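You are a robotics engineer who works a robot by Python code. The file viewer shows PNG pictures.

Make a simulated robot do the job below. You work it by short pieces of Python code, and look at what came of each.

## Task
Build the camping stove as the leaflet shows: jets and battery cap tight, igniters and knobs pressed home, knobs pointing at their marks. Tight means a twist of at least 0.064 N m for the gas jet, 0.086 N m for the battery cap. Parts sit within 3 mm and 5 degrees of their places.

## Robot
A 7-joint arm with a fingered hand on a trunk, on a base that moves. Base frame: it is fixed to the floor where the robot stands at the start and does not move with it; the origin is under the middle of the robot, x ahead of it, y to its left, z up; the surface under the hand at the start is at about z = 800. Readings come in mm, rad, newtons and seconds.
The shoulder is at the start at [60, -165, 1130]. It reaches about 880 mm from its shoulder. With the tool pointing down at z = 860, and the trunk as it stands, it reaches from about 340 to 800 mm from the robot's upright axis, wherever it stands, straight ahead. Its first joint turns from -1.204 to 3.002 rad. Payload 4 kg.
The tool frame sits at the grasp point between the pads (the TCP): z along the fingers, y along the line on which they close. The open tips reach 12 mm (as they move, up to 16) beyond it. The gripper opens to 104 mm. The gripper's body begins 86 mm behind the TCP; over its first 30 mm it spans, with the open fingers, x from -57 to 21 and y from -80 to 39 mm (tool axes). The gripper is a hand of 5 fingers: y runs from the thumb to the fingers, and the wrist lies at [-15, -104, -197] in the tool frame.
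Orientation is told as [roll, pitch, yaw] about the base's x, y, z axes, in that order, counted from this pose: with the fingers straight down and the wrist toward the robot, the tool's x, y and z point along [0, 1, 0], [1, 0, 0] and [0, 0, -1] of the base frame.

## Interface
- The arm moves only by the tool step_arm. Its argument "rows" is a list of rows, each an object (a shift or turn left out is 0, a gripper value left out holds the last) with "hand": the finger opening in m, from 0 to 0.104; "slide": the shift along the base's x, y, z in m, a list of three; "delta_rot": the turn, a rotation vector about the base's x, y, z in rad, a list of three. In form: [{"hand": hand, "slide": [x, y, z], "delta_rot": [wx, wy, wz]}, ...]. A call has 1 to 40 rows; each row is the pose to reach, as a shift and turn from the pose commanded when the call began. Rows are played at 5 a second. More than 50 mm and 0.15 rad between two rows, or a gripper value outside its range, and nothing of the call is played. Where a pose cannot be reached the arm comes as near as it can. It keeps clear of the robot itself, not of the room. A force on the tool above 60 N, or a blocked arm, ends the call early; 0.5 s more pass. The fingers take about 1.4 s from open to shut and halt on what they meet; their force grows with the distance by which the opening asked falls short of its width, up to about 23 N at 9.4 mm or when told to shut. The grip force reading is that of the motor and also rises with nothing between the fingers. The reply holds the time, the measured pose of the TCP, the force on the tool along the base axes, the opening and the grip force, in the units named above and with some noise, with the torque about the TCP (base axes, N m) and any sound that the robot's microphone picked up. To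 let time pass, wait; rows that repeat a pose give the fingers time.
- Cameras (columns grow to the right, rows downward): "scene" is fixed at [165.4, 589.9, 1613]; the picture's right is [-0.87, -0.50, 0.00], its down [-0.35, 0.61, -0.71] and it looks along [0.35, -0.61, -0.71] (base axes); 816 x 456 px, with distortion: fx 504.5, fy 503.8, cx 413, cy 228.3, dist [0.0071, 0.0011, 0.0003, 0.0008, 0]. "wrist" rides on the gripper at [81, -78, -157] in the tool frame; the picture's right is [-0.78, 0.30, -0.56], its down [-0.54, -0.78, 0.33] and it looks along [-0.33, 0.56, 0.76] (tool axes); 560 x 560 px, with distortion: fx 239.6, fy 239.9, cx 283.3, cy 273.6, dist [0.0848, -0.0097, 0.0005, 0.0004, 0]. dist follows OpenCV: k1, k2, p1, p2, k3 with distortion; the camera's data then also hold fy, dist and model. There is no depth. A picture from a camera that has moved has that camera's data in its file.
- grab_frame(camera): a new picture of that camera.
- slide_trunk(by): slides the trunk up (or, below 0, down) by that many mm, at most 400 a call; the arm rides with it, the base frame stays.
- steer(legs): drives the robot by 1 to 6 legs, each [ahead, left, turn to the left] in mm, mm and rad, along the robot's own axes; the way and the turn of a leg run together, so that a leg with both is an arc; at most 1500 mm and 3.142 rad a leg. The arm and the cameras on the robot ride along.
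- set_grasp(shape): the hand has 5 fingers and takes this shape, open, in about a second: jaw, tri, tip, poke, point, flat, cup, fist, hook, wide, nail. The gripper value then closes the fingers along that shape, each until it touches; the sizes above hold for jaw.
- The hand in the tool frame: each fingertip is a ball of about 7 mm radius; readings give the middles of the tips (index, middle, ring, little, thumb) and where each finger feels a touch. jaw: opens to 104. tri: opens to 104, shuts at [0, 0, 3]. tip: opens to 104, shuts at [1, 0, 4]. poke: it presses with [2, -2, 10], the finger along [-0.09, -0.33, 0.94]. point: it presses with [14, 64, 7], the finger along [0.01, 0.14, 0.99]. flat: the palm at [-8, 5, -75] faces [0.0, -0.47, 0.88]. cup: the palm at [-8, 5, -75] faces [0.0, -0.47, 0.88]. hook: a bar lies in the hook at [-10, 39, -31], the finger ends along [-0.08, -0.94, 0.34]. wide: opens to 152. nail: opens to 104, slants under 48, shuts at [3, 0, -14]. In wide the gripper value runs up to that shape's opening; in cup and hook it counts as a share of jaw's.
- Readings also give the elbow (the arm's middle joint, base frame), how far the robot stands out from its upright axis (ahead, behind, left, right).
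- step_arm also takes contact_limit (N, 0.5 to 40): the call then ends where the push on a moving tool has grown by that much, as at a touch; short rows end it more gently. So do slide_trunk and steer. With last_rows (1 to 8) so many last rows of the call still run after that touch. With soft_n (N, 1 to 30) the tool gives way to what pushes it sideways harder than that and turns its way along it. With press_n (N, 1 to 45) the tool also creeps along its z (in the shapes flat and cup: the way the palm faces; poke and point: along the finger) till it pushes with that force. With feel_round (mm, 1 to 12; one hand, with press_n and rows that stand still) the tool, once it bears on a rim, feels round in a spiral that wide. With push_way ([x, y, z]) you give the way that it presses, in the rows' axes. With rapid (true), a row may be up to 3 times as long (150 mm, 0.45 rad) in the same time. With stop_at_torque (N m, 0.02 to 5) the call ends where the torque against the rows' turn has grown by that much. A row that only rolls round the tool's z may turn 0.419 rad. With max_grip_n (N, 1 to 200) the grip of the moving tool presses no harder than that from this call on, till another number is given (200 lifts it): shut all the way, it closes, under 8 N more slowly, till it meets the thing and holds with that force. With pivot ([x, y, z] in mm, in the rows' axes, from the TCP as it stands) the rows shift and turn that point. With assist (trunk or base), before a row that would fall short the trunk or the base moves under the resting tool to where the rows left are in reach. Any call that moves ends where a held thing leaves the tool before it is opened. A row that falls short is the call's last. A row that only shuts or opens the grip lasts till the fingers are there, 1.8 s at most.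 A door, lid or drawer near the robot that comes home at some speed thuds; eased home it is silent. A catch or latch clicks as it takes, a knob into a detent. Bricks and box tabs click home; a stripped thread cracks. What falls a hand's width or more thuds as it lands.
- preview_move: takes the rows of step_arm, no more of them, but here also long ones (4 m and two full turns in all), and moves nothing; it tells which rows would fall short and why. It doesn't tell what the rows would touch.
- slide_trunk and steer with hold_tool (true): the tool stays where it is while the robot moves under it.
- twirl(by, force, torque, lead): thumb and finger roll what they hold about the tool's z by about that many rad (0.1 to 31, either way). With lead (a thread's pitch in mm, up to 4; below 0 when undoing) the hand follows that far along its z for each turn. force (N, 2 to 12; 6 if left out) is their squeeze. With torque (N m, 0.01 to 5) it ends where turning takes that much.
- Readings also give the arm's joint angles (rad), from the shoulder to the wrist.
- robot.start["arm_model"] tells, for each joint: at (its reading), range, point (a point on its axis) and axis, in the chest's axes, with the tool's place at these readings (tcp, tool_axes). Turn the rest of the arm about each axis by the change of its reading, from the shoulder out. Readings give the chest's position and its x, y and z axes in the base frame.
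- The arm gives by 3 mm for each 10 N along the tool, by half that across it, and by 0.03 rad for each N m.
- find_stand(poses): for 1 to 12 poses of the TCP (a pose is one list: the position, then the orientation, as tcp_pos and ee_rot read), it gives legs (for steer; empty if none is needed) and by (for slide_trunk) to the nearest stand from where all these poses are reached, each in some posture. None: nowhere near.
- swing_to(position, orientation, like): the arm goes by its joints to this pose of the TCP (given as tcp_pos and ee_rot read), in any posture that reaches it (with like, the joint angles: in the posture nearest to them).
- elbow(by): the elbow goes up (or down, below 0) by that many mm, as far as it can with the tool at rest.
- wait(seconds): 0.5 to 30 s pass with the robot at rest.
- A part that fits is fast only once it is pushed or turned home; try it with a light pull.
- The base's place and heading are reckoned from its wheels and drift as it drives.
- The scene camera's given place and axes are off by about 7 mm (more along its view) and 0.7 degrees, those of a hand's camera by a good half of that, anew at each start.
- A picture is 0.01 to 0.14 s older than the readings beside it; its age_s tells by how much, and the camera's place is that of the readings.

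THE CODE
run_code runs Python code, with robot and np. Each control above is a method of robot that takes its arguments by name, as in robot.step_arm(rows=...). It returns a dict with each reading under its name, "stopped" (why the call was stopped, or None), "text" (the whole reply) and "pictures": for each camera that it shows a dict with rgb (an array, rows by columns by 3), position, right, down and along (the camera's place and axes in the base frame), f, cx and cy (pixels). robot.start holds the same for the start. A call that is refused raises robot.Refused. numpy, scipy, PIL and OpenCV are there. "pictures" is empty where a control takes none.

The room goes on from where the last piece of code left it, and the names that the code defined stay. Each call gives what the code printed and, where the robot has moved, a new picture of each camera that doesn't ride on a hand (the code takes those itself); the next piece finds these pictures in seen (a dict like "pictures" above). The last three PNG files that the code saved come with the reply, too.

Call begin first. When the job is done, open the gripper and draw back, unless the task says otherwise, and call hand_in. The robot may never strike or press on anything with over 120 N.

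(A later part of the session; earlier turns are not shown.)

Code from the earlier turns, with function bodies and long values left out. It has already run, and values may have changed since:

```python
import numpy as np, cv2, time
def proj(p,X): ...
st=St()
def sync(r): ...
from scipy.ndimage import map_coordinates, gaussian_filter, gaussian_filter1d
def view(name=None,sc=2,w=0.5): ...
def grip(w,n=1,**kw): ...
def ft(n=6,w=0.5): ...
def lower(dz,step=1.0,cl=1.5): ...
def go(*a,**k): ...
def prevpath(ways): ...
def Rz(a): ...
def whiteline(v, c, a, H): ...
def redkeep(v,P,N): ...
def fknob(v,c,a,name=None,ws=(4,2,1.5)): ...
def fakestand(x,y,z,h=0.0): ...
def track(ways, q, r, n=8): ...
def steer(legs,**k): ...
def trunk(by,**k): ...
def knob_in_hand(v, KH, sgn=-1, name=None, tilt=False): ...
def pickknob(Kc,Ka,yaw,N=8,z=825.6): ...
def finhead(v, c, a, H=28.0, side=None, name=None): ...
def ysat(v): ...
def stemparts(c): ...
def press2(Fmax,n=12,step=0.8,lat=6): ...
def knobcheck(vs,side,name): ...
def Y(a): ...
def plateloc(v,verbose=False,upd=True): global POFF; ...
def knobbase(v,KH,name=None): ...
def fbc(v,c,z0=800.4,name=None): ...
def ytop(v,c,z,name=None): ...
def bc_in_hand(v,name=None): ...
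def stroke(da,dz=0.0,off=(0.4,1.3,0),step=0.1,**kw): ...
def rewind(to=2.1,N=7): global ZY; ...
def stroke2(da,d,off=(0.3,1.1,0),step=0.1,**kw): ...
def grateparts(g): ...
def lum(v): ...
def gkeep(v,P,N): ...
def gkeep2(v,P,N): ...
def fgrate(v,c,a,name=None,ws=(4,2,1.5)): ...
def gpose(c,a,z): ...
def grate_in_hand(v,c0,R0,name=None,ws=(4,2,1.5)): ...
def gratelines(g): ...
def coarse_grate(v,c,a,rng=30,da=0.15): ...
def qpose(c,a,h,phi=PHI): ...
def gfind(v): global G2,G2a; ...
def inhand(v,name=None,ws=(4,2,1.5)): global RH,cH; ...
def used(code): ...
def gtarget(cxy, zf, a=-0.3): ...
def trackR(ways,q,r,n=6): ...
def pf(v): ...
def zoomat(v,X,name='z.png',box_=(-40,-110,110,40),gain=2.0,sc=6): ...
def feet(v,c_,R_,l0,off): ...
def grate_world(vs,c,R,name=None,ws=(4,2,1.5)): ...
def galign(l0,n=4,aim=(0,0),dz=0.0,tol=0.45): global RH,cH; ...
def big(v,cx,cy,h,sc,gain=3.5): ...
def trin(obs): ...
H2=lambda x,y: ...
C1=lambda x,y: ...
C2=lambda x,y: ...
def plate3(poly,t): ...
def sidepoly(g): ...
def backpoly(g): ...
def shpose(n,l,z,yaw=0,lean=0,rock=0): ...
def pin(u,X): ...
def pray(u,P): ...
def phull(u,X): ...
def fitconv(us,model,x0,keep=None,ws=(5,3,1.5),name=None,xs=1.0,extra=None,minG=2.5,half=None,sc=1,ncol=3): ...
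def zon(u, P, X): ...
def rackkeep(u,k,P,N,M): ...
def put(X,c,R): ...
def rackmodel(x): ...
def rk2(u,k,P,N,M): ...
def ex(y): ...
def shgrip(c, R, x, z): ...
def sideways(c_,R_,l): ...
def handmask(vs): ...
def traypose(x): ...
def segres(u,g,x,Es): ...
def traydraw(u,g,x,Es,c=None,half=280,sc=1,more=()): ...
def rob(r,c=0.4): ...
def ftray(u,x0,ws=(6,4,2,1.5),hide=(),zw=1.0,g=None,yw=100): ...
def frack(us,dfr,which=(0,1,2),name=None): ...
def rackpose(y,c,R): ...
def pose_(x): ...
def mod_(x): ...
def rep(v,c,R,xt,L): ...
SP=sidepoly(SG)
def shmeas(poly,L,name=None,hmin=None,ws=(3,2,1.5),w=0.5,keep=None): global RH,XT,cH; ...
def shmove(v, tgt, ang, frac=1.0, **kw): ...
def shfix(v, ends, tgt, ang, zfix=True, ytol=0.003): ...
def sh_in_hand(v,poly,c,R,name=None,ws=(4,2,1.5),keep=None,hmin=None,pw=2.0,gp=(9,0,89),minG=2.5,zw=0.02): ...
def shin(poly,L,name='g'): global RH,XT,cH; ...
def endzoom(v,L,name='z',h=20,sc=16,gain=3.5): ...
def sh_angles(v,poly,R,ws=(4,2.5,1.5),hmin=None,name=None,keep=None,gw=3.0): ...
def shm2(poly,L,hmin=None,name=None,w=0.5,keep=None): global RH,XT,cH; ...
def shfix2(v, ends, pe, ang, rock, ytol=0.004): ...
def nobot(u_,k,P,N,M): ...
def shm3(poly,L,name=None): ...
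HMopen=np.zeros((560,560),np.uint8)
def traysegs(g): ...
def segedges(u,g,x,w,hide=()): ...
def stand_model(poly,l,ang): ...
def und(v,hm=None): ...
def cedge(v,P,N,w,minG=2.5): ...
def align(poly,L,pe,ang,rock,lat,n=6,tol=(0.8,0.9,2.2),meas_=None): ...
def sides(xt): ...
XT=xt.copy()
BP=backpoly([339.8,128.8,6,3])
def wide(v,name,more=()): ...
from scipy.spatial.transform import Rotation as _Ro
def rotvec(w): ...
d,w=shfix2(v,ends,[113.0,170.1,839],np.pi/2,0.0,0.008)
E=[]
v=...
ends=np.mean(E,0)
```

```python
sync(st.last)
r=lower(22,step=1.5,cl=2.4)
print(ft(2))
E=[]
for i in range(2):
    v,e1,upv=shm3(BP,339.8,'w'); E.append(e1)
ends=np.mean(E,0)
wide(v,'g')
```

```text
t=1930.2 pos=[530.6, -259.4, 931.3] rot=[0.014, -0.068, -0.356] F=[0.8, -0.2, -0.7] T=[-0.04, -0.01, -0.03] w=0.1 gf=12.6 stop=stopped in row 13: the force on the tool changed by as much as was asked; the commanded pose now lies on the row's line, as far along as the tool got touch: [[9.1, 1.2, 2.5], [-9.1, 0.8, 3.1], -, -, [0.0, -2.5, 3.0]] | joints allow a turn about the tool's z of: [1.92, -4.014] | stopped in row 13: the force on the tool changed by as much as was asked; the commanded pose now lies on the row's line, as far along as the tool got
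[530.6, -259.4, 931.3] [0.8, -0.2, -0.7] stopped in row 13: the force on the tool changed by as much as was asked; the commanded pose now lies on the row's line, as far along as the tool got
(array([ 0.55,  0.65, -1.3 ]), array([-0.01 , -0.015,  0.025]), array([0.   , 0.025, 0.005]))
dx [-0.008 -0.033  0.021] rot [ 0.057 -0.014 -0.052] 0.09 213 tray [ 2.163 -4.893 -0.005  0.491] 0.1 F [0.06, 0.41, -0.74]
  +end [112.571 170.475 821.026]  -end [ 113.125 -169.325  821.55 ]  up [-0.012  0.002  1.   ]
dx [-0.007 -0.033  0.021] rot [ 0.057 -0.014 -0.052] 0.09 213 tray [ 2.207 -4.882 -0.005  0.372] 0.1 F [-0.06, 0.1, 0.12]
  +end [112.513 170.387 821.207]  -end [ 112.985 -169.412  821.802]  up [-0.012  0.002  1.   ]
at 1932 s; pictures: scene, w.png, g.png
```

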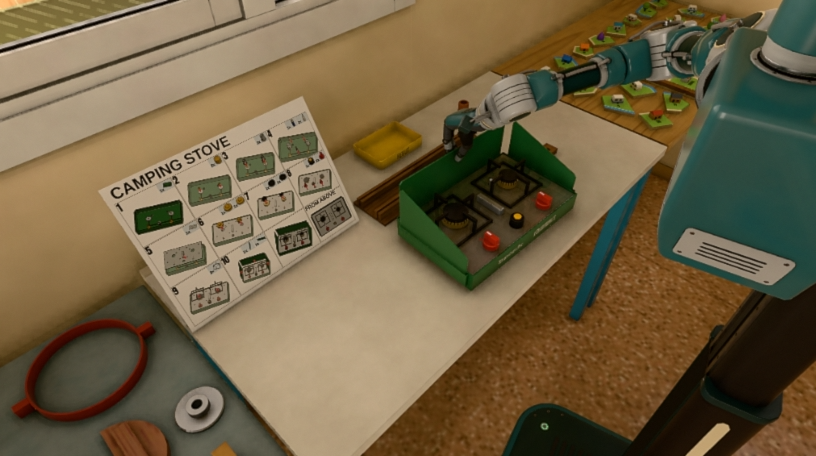

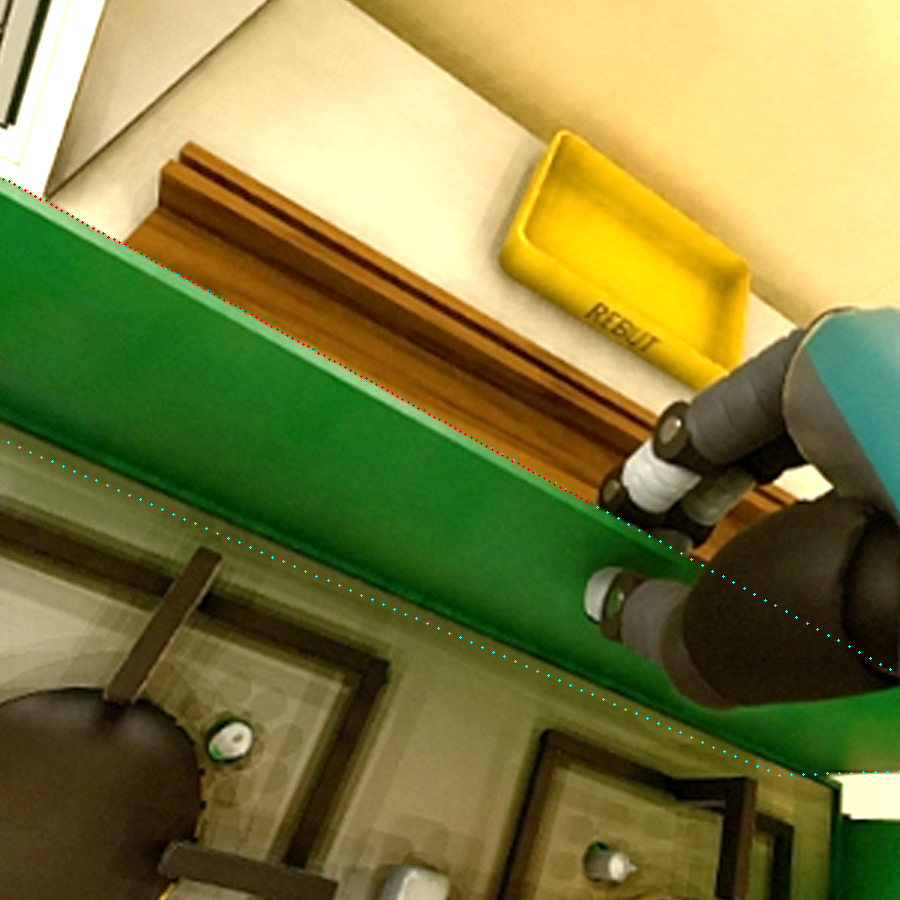

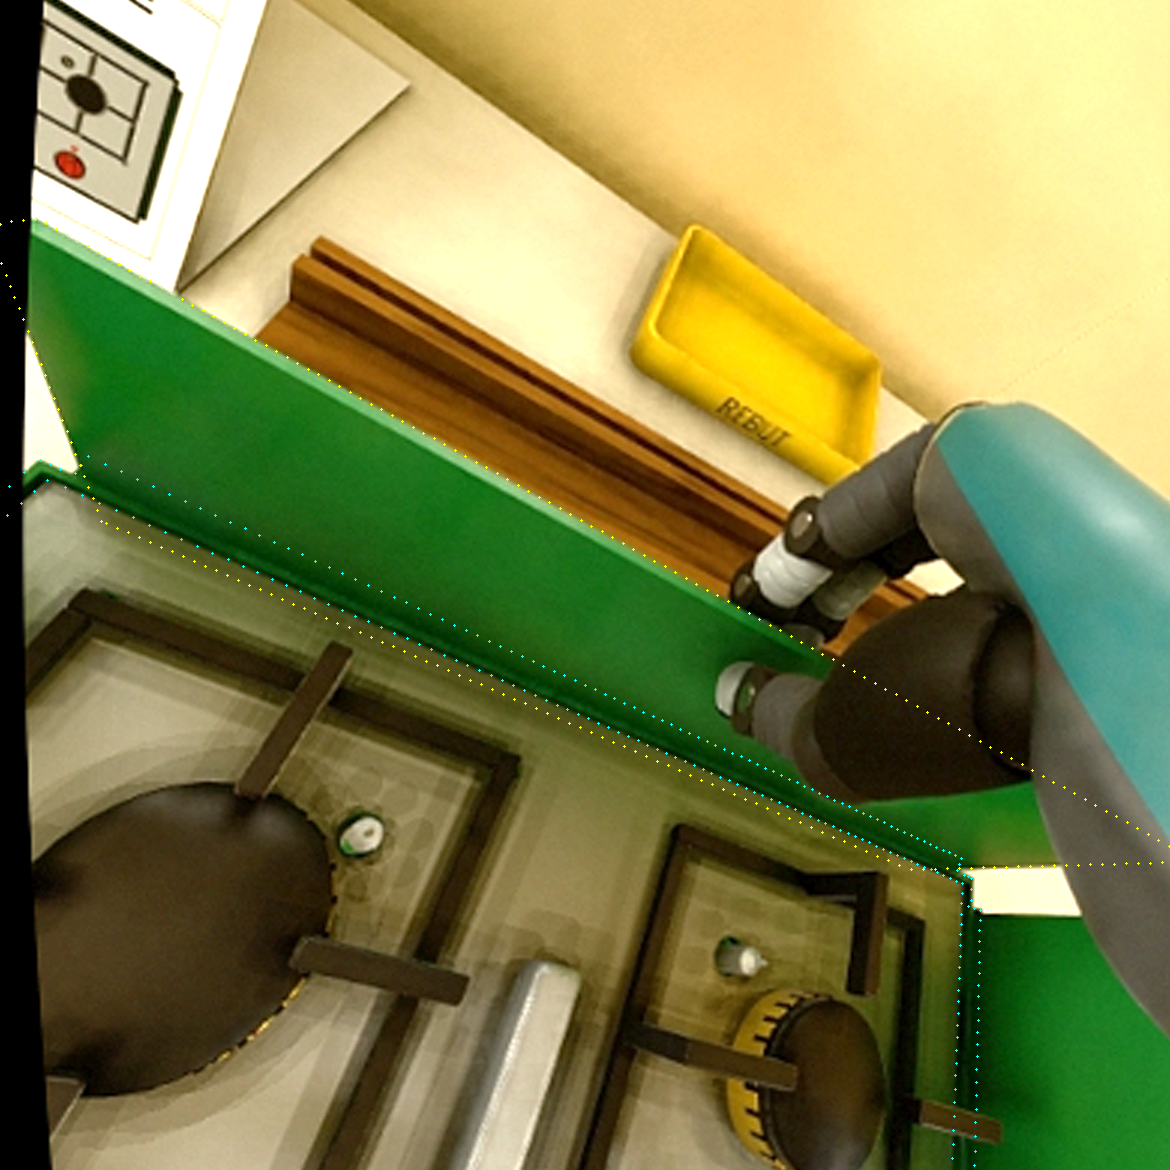

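```python
r=press2(2.5,n=4,step=0.6)
print(ft(2), st.last['tcp_pos'])
v,e1,upv=shm3(BP,339.8,'w')
r=grip(20,3)
print(ft(2))
HM=HMopen
v=view('w')
```

```text
[530.9, -259.9, 931.4] -0.354 [-0.09, 0.02, 0.68] 0.0 []
[530.9, -259.9, 931.3] -0.356 [0.11, -0.3, 1.58] 0.0 []
[530.3, -259.7, 931.1] -0.356 [0.23, -0.06, 3.19] 0.0 []
(array([-0.9 , -0.15,  3.75]), array([-0.02 ,  0.015,  0.005]), array([0.01 , 0.005, 0.015])) [530.3, -259.7, 931.1]
dx [ 0.012  0.053 -0.035] rot [ 0.063 -0.016 -0.051] 0.09 214 tray [ 2.632 -4.682 -0.005  0.35 ] 0.1 F [0.24, -0.38, 3.62]
  +end [112.113 170.192 821.   ]  -end [ 112.428 -169.607  821.608]  up [-0.009  0.002  1.   ]
t=1938.8 pos=[531.3, -260.6, 930.9] rot=[0.014, -0.069, -0.356] F=[0.0, 0.7, 0.6] T=[-0.02, -0.02, 0.01] w=20.2 gf=0.1 stop=None mean force: [0.0, 0.09, -0.02] | joints allow a turn about the tool's z of: [1.92, -4.014]
(array([-0.1,  0.4, -0.5]), array([-0.005, -0.01 , -0.01 ]), array([0.015, 0.01 , 0.01 ]))
at 1940 s; pictures: scene, w.png
```

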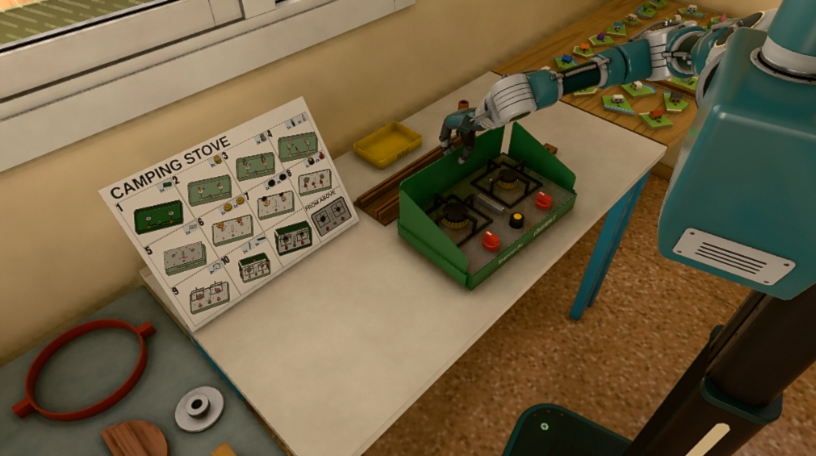

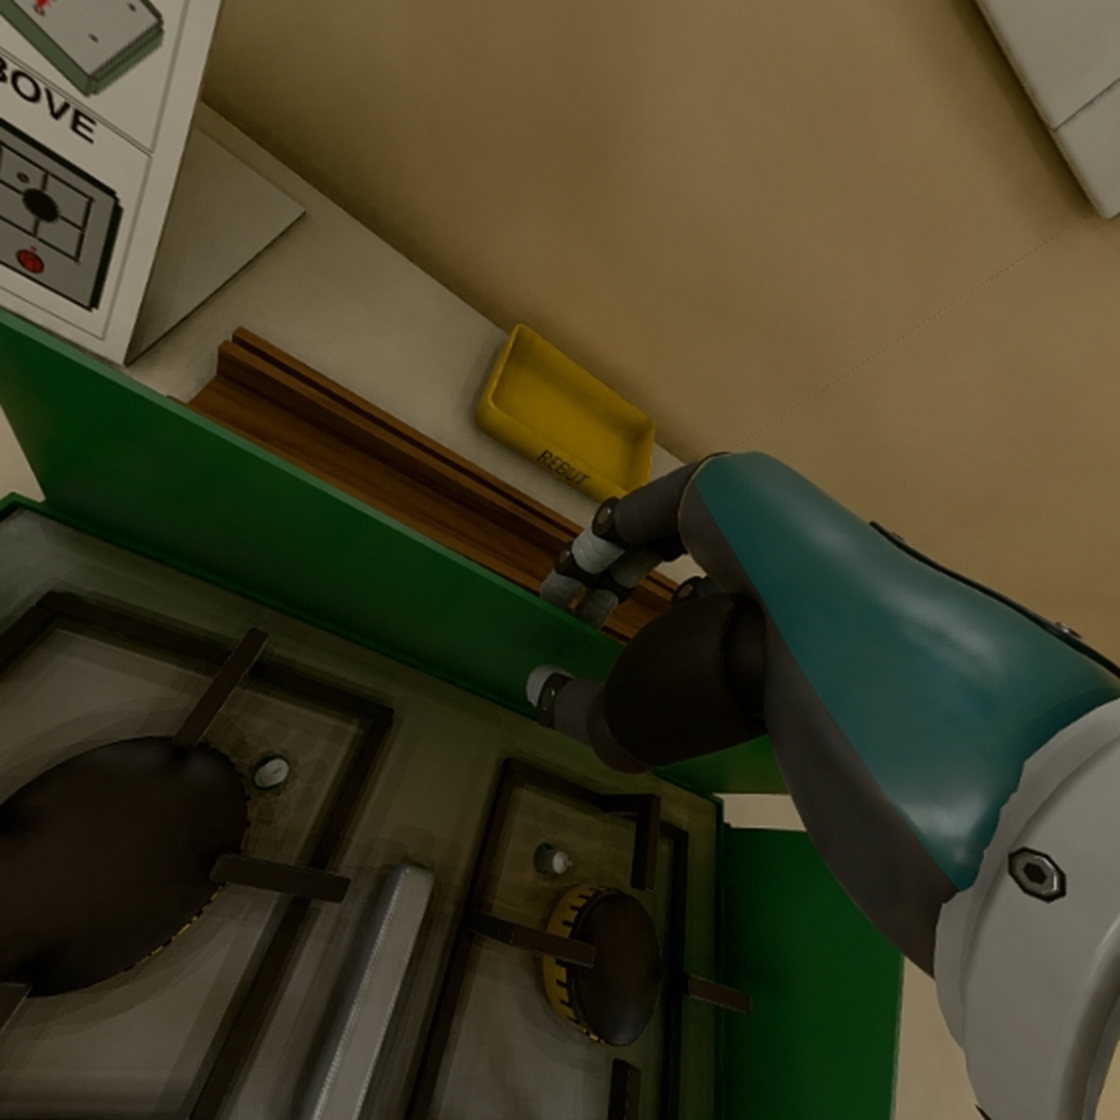

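```python
sync(st.last)
r=go(st.p+np.array([0,0,28.]),st.R,step=3,contact_limit=2.5)
if not r['stopped']:
    r=go(st.p+np.array([0,0,55.]),st.R,step=10)
v=view('w')
```

```text
t=1942.6 pos=[530.2, -260.8, 955.2] rot=[0.014, -0.069, -0.356] F=[0.0, 0.0, -0.4] T=[-0.06, 0.0, -0.02] w=20.2 gf=0.1 stop=None joints allow a turn about the tool's z of: [1.745, -4.014]
t=1944.2 pos=[529.7, -260.3, 1013.0] rot=[0.014, -0.069, -0.356] F=[0.2, -0.8, -0.5] T=[0.02, 0.02, -0.01] w=20.2 gf=0.0 stop=None joints allow a turn about the tool's z of: [1.745, -4.014]
at 1945 s; pictures: scene, w.png
```

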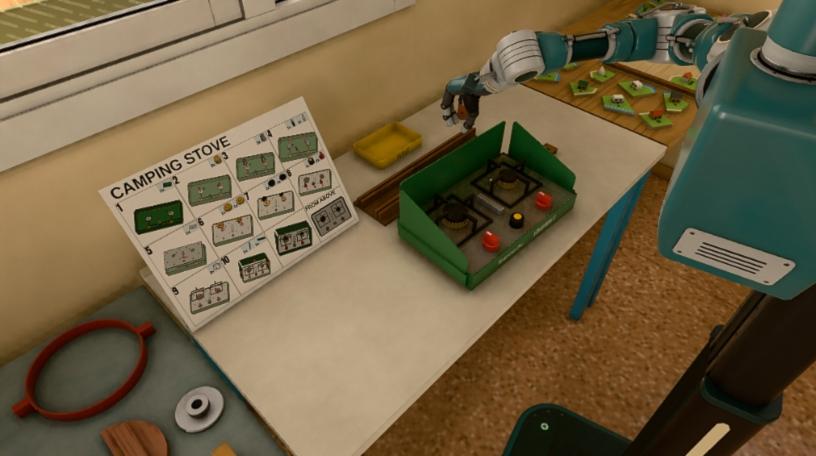

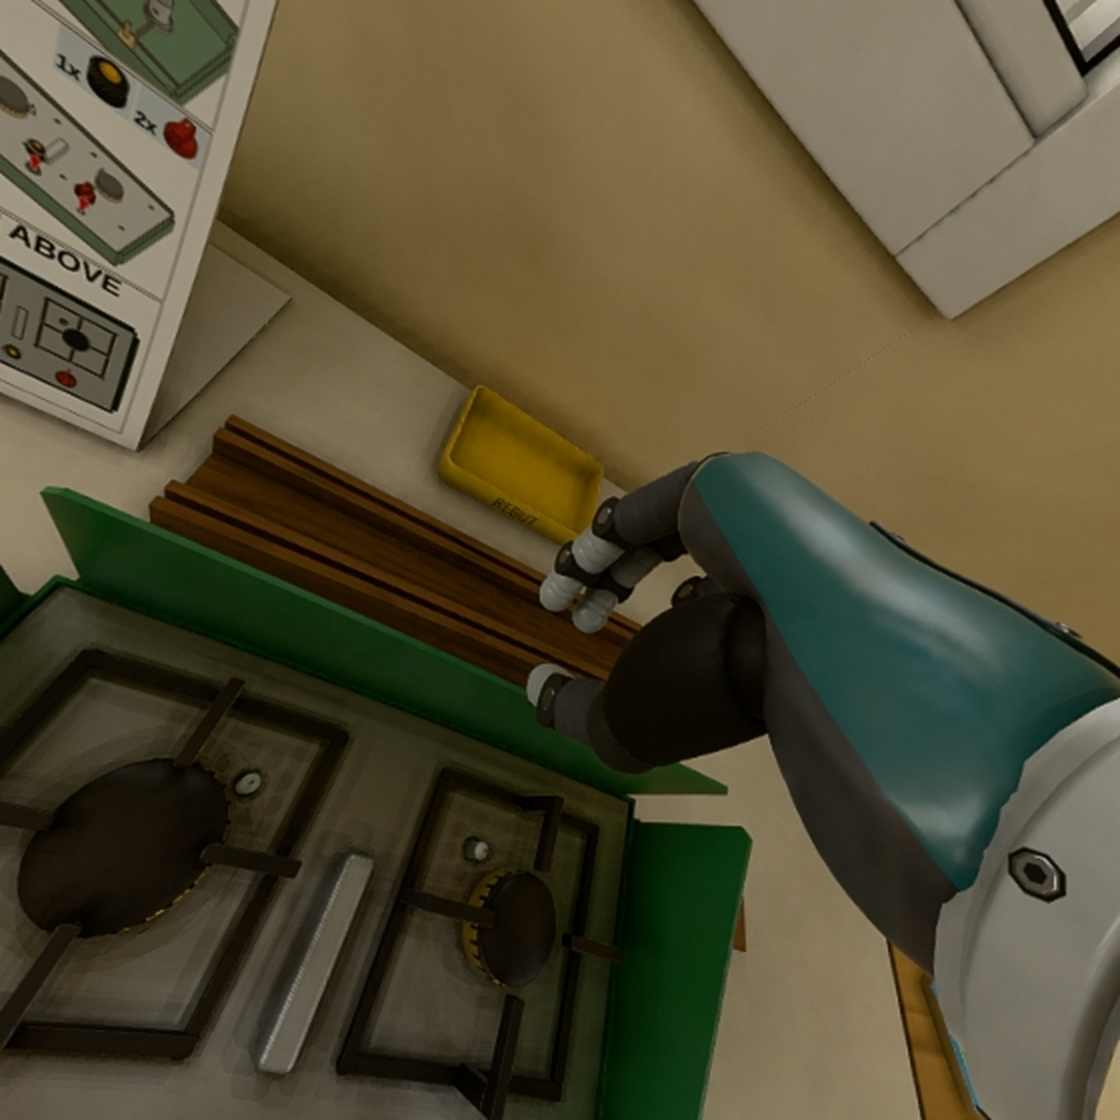

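```python
tgt=np.array([430,-260,1080.])
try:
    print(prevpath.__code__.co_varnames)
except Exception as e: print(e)
r=go(np.array([st.p[0],st.p[1],1060.]),st.R,step=15)
r=go(tgt,st.R,step=15)
v=view('w')
```

```text
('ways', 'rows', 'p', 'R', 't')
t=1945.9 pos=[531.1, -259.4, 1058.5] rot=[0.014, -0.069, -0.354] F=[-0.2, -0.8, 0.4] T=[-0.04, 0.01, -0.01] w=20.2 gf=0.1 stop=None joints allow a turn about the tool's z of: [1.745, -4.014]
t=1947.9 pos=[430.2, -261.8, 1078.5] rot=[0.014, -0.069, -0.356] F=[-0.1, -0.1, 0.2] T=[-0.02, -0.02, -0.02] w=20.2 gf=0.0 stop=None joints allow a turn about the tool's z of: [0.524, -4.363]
at 1948 s; pictures: scene, w.png
```

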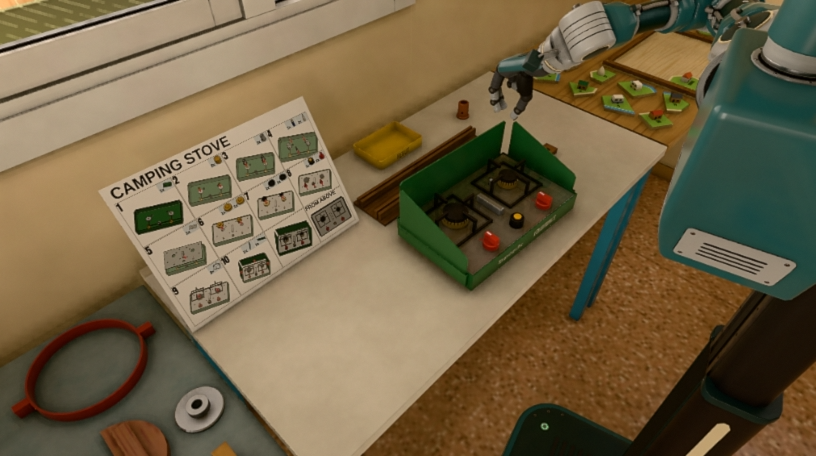

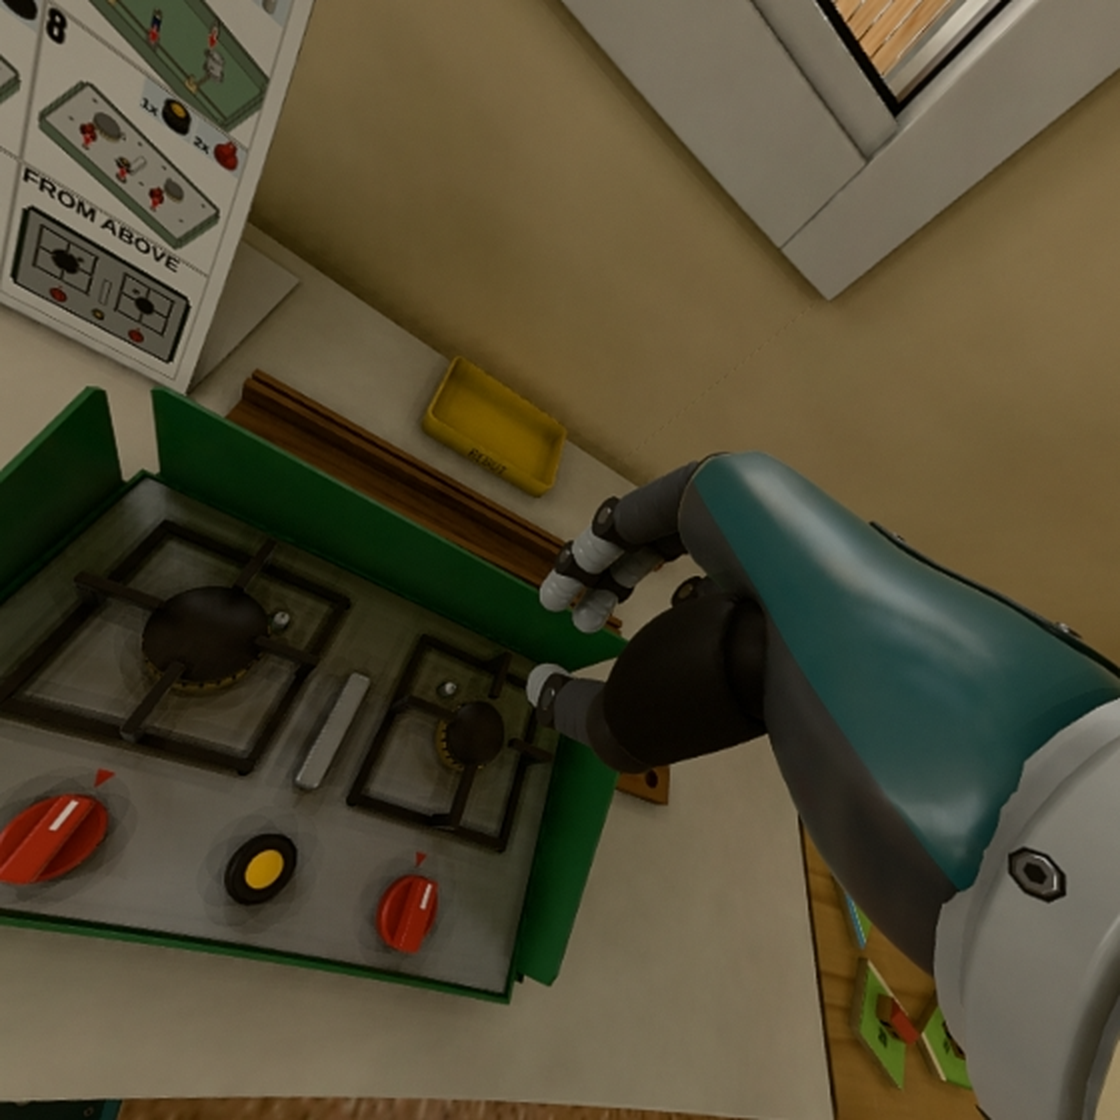

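```python
import cv2
from PIL import Image
r=robot.grab_frame(camera='wrist')
pic=r['pictures']['wrist']
print({k:(v_ if k!='rgb' else v_.shape) for k,v_ in pic.items()})
print(type(v), list(v.keys()) if isinstance(v,dict) else dir(v))
print(BP); print(SP); print(XT)
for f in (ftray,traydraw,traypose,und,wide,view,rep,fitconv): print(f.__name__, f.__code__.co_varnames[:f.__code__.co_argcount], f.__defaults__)
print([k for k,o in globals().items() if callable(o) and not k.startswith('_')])
```

```text
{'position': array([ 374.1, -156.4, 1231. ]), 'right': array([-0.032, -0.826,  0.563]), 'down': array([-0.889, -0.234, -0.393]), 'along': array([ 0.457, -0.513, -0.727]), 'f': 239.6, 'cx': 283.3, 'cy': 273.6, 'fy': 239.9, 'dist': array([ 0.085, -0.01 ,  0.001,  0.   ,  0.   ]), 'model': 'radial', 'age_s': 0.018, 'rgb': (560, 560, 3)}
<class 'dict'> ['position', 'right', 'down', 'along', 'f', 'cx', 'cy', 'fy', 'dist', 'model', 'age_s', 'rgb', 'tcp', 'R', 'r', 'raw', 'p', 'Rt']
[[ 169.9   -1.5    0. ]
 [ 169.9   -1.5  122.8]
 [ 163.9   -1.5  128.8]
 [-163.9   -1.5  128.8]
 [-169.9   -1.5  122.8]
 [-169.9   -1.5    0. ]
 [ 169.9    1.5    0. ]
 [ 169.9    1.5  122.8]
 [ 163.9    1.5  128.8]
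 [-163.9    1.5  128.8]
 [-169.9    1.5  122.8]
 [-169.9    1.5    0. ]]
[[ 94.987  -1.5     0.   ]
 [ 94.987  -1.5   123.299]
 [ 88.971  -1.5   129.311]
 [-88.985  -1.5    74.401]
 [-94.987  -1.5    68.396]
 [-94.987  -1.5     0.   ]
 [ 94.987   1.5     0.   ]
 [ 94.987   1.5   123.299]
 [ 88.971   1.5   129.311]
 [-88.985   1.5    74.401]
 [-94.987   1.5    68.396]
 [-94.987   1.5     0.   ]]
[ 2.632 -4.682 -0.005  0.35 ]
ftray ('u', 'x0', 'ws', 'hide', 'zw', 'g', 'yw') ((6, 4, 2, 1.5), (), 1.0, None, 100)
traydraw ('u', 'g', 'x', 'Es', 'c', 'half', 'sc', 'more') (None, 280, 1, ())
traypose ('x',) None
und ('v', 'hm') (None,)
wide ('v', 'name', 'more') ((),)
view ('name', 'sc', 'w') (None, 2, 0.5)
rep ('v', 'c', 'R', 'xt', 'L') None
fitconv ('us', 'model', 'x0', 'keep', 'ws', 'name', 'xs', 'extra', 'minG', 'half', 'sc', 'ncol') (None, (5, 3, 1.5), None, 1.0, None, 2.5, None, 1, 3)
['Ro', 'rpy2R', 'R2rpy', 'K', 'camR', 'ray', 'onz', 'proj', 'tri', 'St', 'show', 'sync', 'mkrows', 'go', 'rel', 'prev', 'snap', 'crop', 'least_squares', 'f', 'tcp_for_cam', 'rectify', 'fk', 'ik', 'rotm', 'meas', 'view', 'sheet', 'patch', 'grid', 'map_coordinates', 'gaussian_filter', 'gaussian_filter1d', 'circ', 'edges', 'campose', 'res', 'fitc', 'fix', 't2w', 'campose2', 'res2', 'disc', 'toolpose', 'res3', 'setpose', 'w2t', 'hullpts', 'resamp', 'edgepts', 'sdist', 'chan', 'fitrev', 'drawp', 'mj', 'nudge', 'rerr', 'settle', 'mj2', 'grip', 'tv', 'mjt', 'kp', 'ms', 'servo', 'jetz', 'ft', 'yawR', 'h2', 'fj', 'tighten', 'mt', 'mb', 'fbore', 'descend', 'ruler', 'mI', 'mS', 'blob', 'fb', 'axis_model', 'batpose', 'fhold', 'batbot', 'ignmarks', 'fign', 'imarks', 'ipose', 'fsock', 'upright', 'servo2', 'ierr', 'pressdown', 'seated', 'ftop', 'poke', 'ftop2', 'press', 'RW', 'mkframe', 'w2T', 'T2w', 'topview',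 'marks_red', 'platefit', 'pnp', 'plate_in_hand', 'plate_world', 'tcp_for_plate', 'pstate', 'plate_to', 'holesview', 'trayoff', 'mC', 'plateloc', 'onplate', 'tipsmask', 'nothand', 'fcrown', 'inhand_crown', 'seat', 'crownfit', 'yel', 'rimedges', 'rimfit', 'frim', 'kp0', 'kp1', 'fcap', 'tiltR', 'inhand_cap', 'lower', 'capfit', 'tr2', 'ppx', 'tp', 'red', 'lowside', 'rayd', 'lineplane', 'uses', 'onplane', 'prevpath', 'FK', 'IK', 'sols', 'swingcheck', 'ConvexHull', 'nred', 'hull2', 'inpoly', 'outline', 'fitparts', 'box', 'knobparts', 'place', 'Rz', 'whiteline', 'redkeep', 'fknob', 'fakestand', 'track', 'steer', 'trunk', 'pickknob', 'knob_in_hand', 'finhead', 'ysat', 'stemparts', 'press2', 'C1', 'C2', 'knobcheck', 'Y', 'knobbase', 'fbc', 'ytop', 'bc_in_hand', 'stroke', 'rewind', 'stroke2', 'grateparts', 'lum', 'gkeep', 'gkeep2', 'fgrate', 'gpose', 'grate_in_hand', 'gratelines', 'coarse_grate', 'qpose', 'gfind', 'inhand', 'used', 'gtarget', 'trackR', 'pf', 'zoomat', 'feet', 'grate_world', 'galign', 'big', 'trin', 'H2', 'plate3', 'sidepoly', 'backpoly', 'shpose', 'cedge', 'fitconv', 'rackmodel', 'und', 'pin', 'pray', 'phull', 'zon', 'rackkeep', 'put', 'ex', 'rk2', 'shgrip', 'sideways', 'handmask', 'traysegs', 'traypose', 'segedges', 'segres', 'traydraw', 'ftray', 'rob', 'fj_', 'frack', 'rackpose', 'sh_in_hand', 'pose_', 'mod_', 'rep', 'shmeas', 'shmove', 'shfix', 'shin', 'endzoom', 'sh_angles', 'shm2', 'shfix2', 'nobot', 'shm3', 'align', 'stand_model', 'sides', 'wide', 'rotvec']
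at 1948 s; pictures: none, as the robot has not moved
```

```python
v=view(None)
u=und(v)
res_=ftray(u,XT)
xt=res_[0]; print(xt, res_[1:3] if len(res_)>2 else '')
ct,Rt_=traypose(xt); print(ct,Rt_)
def tw(P): # tray-centred n,l,z(abs) -> world
    P=np.atleast_2d(P).astype(float)
    Q=P.copy(); Q[:,2]=0
    W=(Rt_@Q.T).T; W[:,0]+=ct[0]; W[:,1]+=ct[1]; W[:,2]=P[:,2]
    return W
back=tw(np.c_[112.4+BP[:,1],BP[:,0],821.2+BP[:,2]])
sl=tw(np.c_[SP[:,0],182.7+SP[:,1],821.2+SP[:,2]])
sr=tw(np.c_[SP[:,0],-182.7+SP[:,1],821.2+SP[:,2]])
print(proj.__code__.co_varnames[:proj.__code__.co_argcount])
def overlay(v,name,crop_=None,sc=3):
    im=np.clip(v['rgb'].astype(float)*1.8,0,255).astype(np.uint8)
    im=cv2.resize(im,None,fx=sc,fy=sc,interpolation=cv2.INTER_CUBIC)
    for P in (back,sl,sr):
        for h in (P[:6],P[6:]):
            for a,b in zip(h[:-1],h[1:]):
                n=max(2,int(np.linalg.norm(a-b)/6))
                for t in np.linspace(0,1,n):
                    q=a+(b-a)*t
                    if q[2]<851: continue
                    px=np.ravel(proj(v,q))
                    cv2.circle(im,(int(round((px[0]+.5)*sc-.5)),int(round((px[1]+.5)*sc-.5))),1,(255,255,0),-1)
    if crop_: im=im[crop_[1]*sc:crop_[3]*sc,crop_[0]*sc:crop_[2]*sc]
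    Image.fromarray(im).save(name+'.png')
overlay(v,'o',(0,160,380,530),3)
```

```text
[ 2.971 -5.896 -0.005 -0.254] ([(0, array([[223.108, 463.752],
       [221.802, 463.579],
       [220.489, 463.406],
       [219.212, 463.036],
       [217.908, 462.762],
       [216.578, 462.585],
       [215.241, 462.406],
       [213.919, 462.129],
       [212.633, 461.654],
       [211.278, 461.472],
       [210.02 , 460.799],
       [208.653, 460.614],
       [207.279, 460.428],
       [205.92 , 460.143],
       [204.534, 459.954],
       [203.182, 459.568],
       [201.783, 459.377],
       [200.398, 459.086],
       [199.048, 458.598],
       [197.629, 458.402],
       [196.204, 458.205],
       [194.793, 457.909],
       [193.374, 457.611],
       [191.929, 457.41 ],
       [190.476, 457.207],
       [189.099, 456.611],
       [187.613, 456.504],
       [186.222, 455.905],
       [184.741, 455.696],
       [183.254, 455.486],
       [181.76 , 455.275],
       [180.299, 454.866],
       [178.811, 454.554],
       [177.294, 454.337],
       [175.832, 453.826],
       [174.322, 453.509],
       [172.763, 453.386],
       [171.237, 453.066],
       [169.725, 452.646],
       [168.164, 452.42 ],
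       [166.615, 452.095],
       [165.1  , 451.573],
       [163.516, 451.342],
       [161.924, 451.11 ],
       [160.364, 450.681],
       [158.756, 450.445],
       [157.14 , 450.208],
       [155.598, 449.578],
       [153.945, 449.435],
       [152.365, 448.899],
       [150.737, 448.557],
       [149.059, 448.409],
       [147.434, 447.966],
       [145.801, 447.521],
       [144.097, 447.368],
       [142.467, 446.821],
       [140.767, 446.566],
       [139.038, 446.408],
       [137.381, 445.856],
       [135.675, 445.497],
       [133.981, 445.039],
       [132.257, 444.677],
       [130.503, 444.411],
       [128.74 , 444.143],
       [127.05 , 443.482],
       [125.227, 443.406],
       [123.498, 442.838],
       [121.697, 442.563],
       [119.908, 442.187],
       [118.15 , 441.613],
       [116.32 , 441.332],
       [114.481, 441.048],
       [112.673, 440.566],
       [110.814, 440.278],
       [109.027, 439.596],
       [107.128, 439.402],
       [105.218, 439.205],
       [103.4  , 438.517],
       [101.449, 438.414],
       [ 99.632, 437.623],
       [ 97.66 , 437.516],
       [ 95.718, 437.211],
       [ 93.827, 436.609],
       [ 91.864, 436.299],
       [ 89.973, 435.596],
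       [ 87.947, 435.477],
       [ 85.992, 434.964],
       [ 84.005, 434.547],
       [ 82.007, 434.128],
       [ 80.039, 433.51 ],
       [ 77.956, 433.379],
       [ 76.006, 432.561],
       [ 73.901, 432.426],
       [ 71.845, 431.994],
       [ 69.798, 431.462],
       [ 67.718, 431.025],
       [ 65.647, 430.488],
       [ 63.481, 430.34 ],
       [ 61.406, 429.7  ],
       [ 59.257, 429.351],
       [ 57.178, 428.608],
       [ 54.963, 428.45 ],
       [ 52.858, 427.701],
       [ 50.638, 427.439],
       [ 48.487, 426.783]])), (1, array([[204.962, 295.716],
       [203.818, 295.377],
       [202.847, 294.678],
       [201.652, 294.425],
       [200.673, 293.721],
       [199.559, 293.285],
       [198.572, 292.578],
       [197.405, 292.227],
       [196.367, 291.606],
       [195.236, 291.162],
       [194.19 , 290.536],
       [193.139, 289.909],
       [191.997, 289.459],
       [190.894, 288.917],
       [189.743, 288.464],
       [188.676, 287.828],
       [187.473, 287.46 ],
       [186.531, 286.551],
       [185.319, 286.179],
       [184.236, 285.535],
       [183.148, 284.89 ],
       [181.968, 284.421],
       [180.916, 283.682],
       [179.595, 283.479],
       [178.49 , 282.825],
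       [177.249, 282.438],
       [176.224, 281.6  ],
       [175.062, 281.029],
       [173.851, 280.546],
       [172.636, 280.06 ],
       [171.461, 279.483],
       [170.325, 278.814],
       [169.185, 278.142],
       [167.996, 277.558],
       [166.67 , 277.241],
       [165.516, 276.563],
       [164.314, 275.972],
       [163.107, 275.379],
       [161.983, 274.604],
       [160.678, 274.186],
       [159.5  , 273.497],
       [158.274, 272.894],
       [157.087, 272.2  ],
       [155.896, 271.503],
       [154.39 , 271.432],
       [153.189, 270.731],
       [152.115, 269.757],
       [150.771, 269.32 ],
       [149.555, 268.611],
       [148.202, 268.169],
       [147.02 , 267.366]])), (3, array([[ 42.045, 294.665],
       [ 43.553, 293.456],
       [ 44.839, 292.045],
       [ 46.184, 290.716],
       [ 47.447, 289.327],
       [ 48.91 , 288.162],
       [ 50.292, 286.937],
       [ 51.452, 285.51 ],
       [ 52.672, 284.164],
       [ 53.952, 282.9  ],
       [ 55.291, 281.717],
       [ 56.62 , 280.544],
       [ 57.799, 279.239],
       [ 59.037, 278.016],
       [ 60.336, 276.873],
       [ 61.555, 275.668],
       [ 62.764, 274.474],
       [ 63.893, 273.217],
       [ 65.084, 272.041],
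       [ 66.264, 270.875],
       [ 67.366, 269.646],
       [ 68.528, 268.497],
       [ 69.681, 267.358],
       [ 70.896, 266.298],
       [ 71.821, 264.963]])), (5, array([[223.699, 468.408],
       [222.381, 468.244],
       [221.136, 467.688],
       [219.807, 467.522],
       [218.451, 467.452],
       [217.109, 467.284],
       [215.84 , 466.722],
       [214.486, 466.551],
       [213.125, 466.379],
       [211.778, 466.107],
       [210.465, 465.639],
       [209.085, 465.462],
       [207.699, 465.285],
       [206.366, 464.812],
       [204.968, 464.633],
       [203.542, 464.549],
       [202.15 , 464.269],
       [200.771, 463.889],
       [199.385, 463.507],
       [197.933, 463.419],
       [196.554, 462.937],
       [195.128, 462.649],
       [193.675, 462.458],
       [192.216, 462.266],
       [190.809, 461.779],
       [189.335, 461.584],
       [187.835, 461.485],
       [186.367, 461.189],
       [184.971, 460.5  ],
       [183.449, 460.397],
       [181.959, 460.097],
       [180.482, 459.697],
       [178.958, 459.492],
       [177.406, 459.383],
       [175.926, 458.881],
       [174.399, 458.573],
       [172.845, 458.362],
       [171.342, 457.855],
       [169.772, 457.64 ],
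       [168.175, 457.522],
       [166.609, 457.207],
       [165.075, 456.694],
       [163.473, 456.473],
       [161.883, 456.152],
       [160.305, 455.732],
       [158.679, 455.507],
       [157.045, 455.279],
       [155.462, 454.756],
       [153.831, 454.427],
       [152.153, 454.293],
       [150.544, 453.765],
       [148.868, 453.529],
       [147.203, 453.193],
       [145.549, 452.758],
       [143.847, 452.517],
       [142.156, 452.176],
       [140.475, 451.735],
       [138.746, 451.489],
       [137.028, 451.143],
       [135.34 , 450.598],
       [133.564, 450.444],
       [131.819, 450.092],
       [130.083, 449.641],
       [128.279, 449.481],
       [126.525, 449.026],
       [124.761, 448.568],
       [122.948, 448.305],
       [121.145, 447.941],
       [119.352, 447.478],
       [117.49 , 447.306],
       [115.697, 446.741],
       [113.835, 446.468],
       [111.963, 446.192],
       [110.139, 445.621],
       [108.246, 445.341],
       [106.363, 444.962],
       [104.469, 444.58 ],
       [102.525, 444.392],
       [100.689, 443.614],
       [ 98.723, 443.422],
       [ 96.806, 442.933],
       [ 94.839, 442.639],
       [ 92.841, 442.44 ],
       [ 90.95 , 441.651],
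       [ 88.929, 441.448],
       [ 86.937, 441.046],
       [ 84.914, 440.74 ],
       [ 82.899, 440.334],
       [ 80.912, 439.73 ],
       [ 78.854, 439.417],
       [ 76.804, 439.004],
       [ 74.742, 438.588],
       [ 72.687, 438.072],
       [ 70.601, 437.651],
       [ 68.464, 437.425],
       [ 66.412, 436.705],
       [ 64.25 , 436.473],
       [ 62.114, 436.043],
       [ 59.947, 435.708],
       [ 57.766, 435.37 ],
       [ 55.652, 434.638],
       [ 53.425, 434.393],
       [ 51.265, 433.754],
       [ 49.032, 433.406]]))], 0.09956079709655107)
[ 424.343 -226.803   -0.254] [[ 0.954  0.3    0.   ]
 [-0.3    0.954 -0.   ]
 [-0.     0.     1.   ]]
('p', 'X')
at 1949 s; pictures: scene, o.png
```

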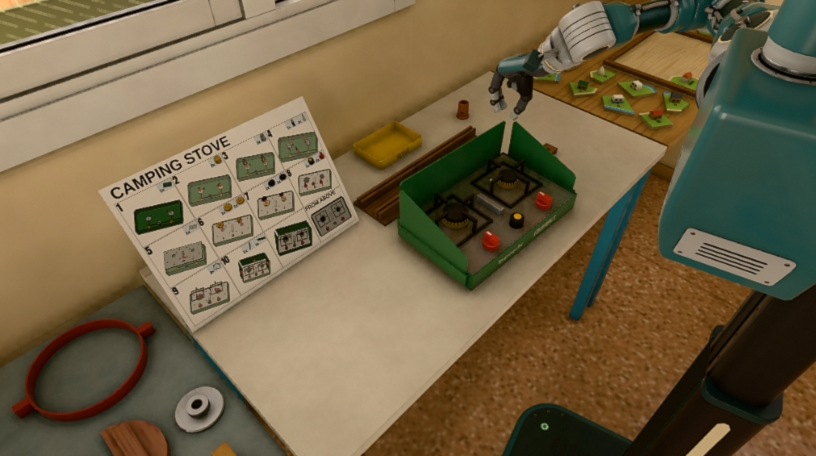

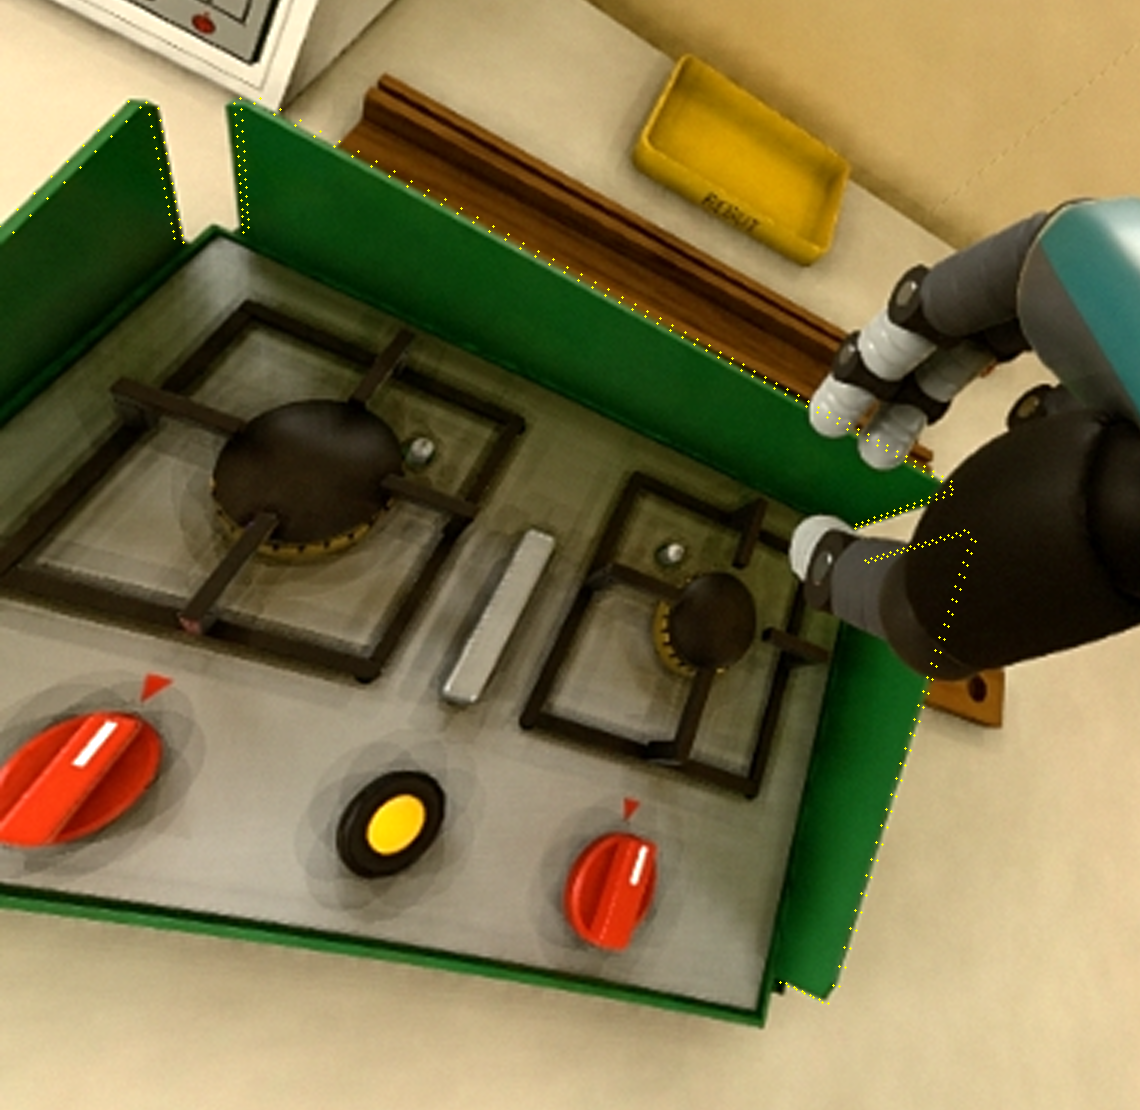

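```python
def w2c(P):
    P=np.atleast_2d(P).astype(float); Q=P.copy(); Q[:,0]-=ct[0]; Q[:,1]-=ct[1]; Q[:,2]=0
    W=(Rt_.T@Q.T).T; W[:,2]=P[:,2]; return W
def topedge(v,ls,n0=113.9,z=950.0):
    rgb=v['rgb'].astype(float)
    g=(rgb[...,1]-rgb[...,0])/(rgb.sum(2)+10)
    out=[]
    for l in ls:
        ns=np.arange(n0-9,n0+9,0.1)
        P=tw(np.c_[ns,np.full_like(ns,l),np.full_like(ns,z)])
        px=np.array([np.ravel(proj(v,q)) for q in P])
        R_=map_coordinates(rgb[...,0],[px[:,1],px[:,0]],order=3)
        G_=map_coordinates(rgb[...,1],[px[:,1],px[:,0]],order=3)
        s=G_-R_
        d=-np.gradient(gaussian_filter1d(s,4))
        dr=np.gradient(gaussian_filter1d(R_,4))
        out.append((l,ns[np.argmax(d)],ns[np.argmax(dr)]))
    return np.array(out)
print(np.round(topedge(v,np.arange(155,-40,-15.)),1))
print(v['position'], w2c(v['position']))
```

```text
[[155.  111.3 108.3]
 [140.  111.2 111.1]
 [125.  111.2 108.5]
 [110.  111.3 108.3]
 [ 95.  111.4 108.4]
 [ 80.  111.5 108.5]
 [ 65.  110.5 108.4]
 [ 50.  111.1 108.6]
 [ 35.  111.1 108.7]
 [ 20.  111.3 108.7]
 [  5.  111.6 108.5]
 [-10.  111.8 113. ]
 [-25.  111.9 113.4]]
[ 377.233 -158.801 1227.81 ] [[ -65.361   50.712 1227.81 ]]
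at 1949 s; pictures: none, as the robot has not moved
```

```python
d=tw([[112.4,60,0]])[0]-np.r_[v['position'][:2],0]
print(d)
tgt=np.array([st.p[0]+d[0],st.p[1]+d[1],1040.])
print(tgt,w2c(tgt))
r=go(np.r_[tgt[:2],1080],st.R,step=15)
r=go(tgt,st.R,step=12,contact_limit=4)
v=view(None)
u=und(v)
res_=ftray(u,XT)
xt=res_[0]; print(xt,res_[2])
ct,Rt_=traypose(xt)
back=tw(np.c_[112.4+BP[:,1],BP[:,0],821.2+BP[:,2]])
sl=tw(np.c_[SP[:,0],182.7+SP[:,1],821.2+SP[:,2]])
sr=tw(np.c_[SP[:,0],-182.7+SP[:,1],821.2+SP[:,2]])
print(w2c(v['position']))
print(np.round(topedge(v,np.arange(125,-130,-20.)),1))
overlay(v,'o',(0,240,400,560),3)
```

```text
[172.342 -44.535   0.   ]
[ 602.342 -304.535 1040.   ] [[ 193.128  -20.677 1040.   ]]
t=1951.7 pos=[601.6, -305.5, 1078.5] rot=[0.014, -0.068, -0.355] F=[0.6, -0.4, 0.6] T=[0.02, -0.03, 0.0] w=20.2 gf=0.0 stop=None joints allow a turn about the tool's z of: [2.269, -3.491]
t=1953.8 pos=[601.9, -303.9, 1039.3] rot=[0.016, -0.069, -0.356] F=[0.6, -0.3, -0.4] T=[0.01, -0.04, -0.02] w=20.2 gf=0.0 stop=None joints allow a turn about the tool's z of: [2.269, -3.491]
[ 3.091 -3.488 -0.004  0.76 ] 0.3914473582435728
[[ 111.194   58.989 1188.216]]
[[ 125.   104.9  104.9]
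 [ 105.   116.1  115.6]
 [  85.   111.4  115.7]
 [  65.   111.3  115.7]
 [  45.   111.4  115.6]
 [  25.   111.4  115.5]
 [   5.   111.3  115.6]
 [ -15.   111.3  115.4]
 [ -35.   111.2  115.5]
 [ -55.   111.2  115.6]
 [ -75.   111.3  115.5]
 [ -95.   111.1  115.5]
 [-115.   111.3  111.4]]
at 1954 s; pictures: scene, o.png
```

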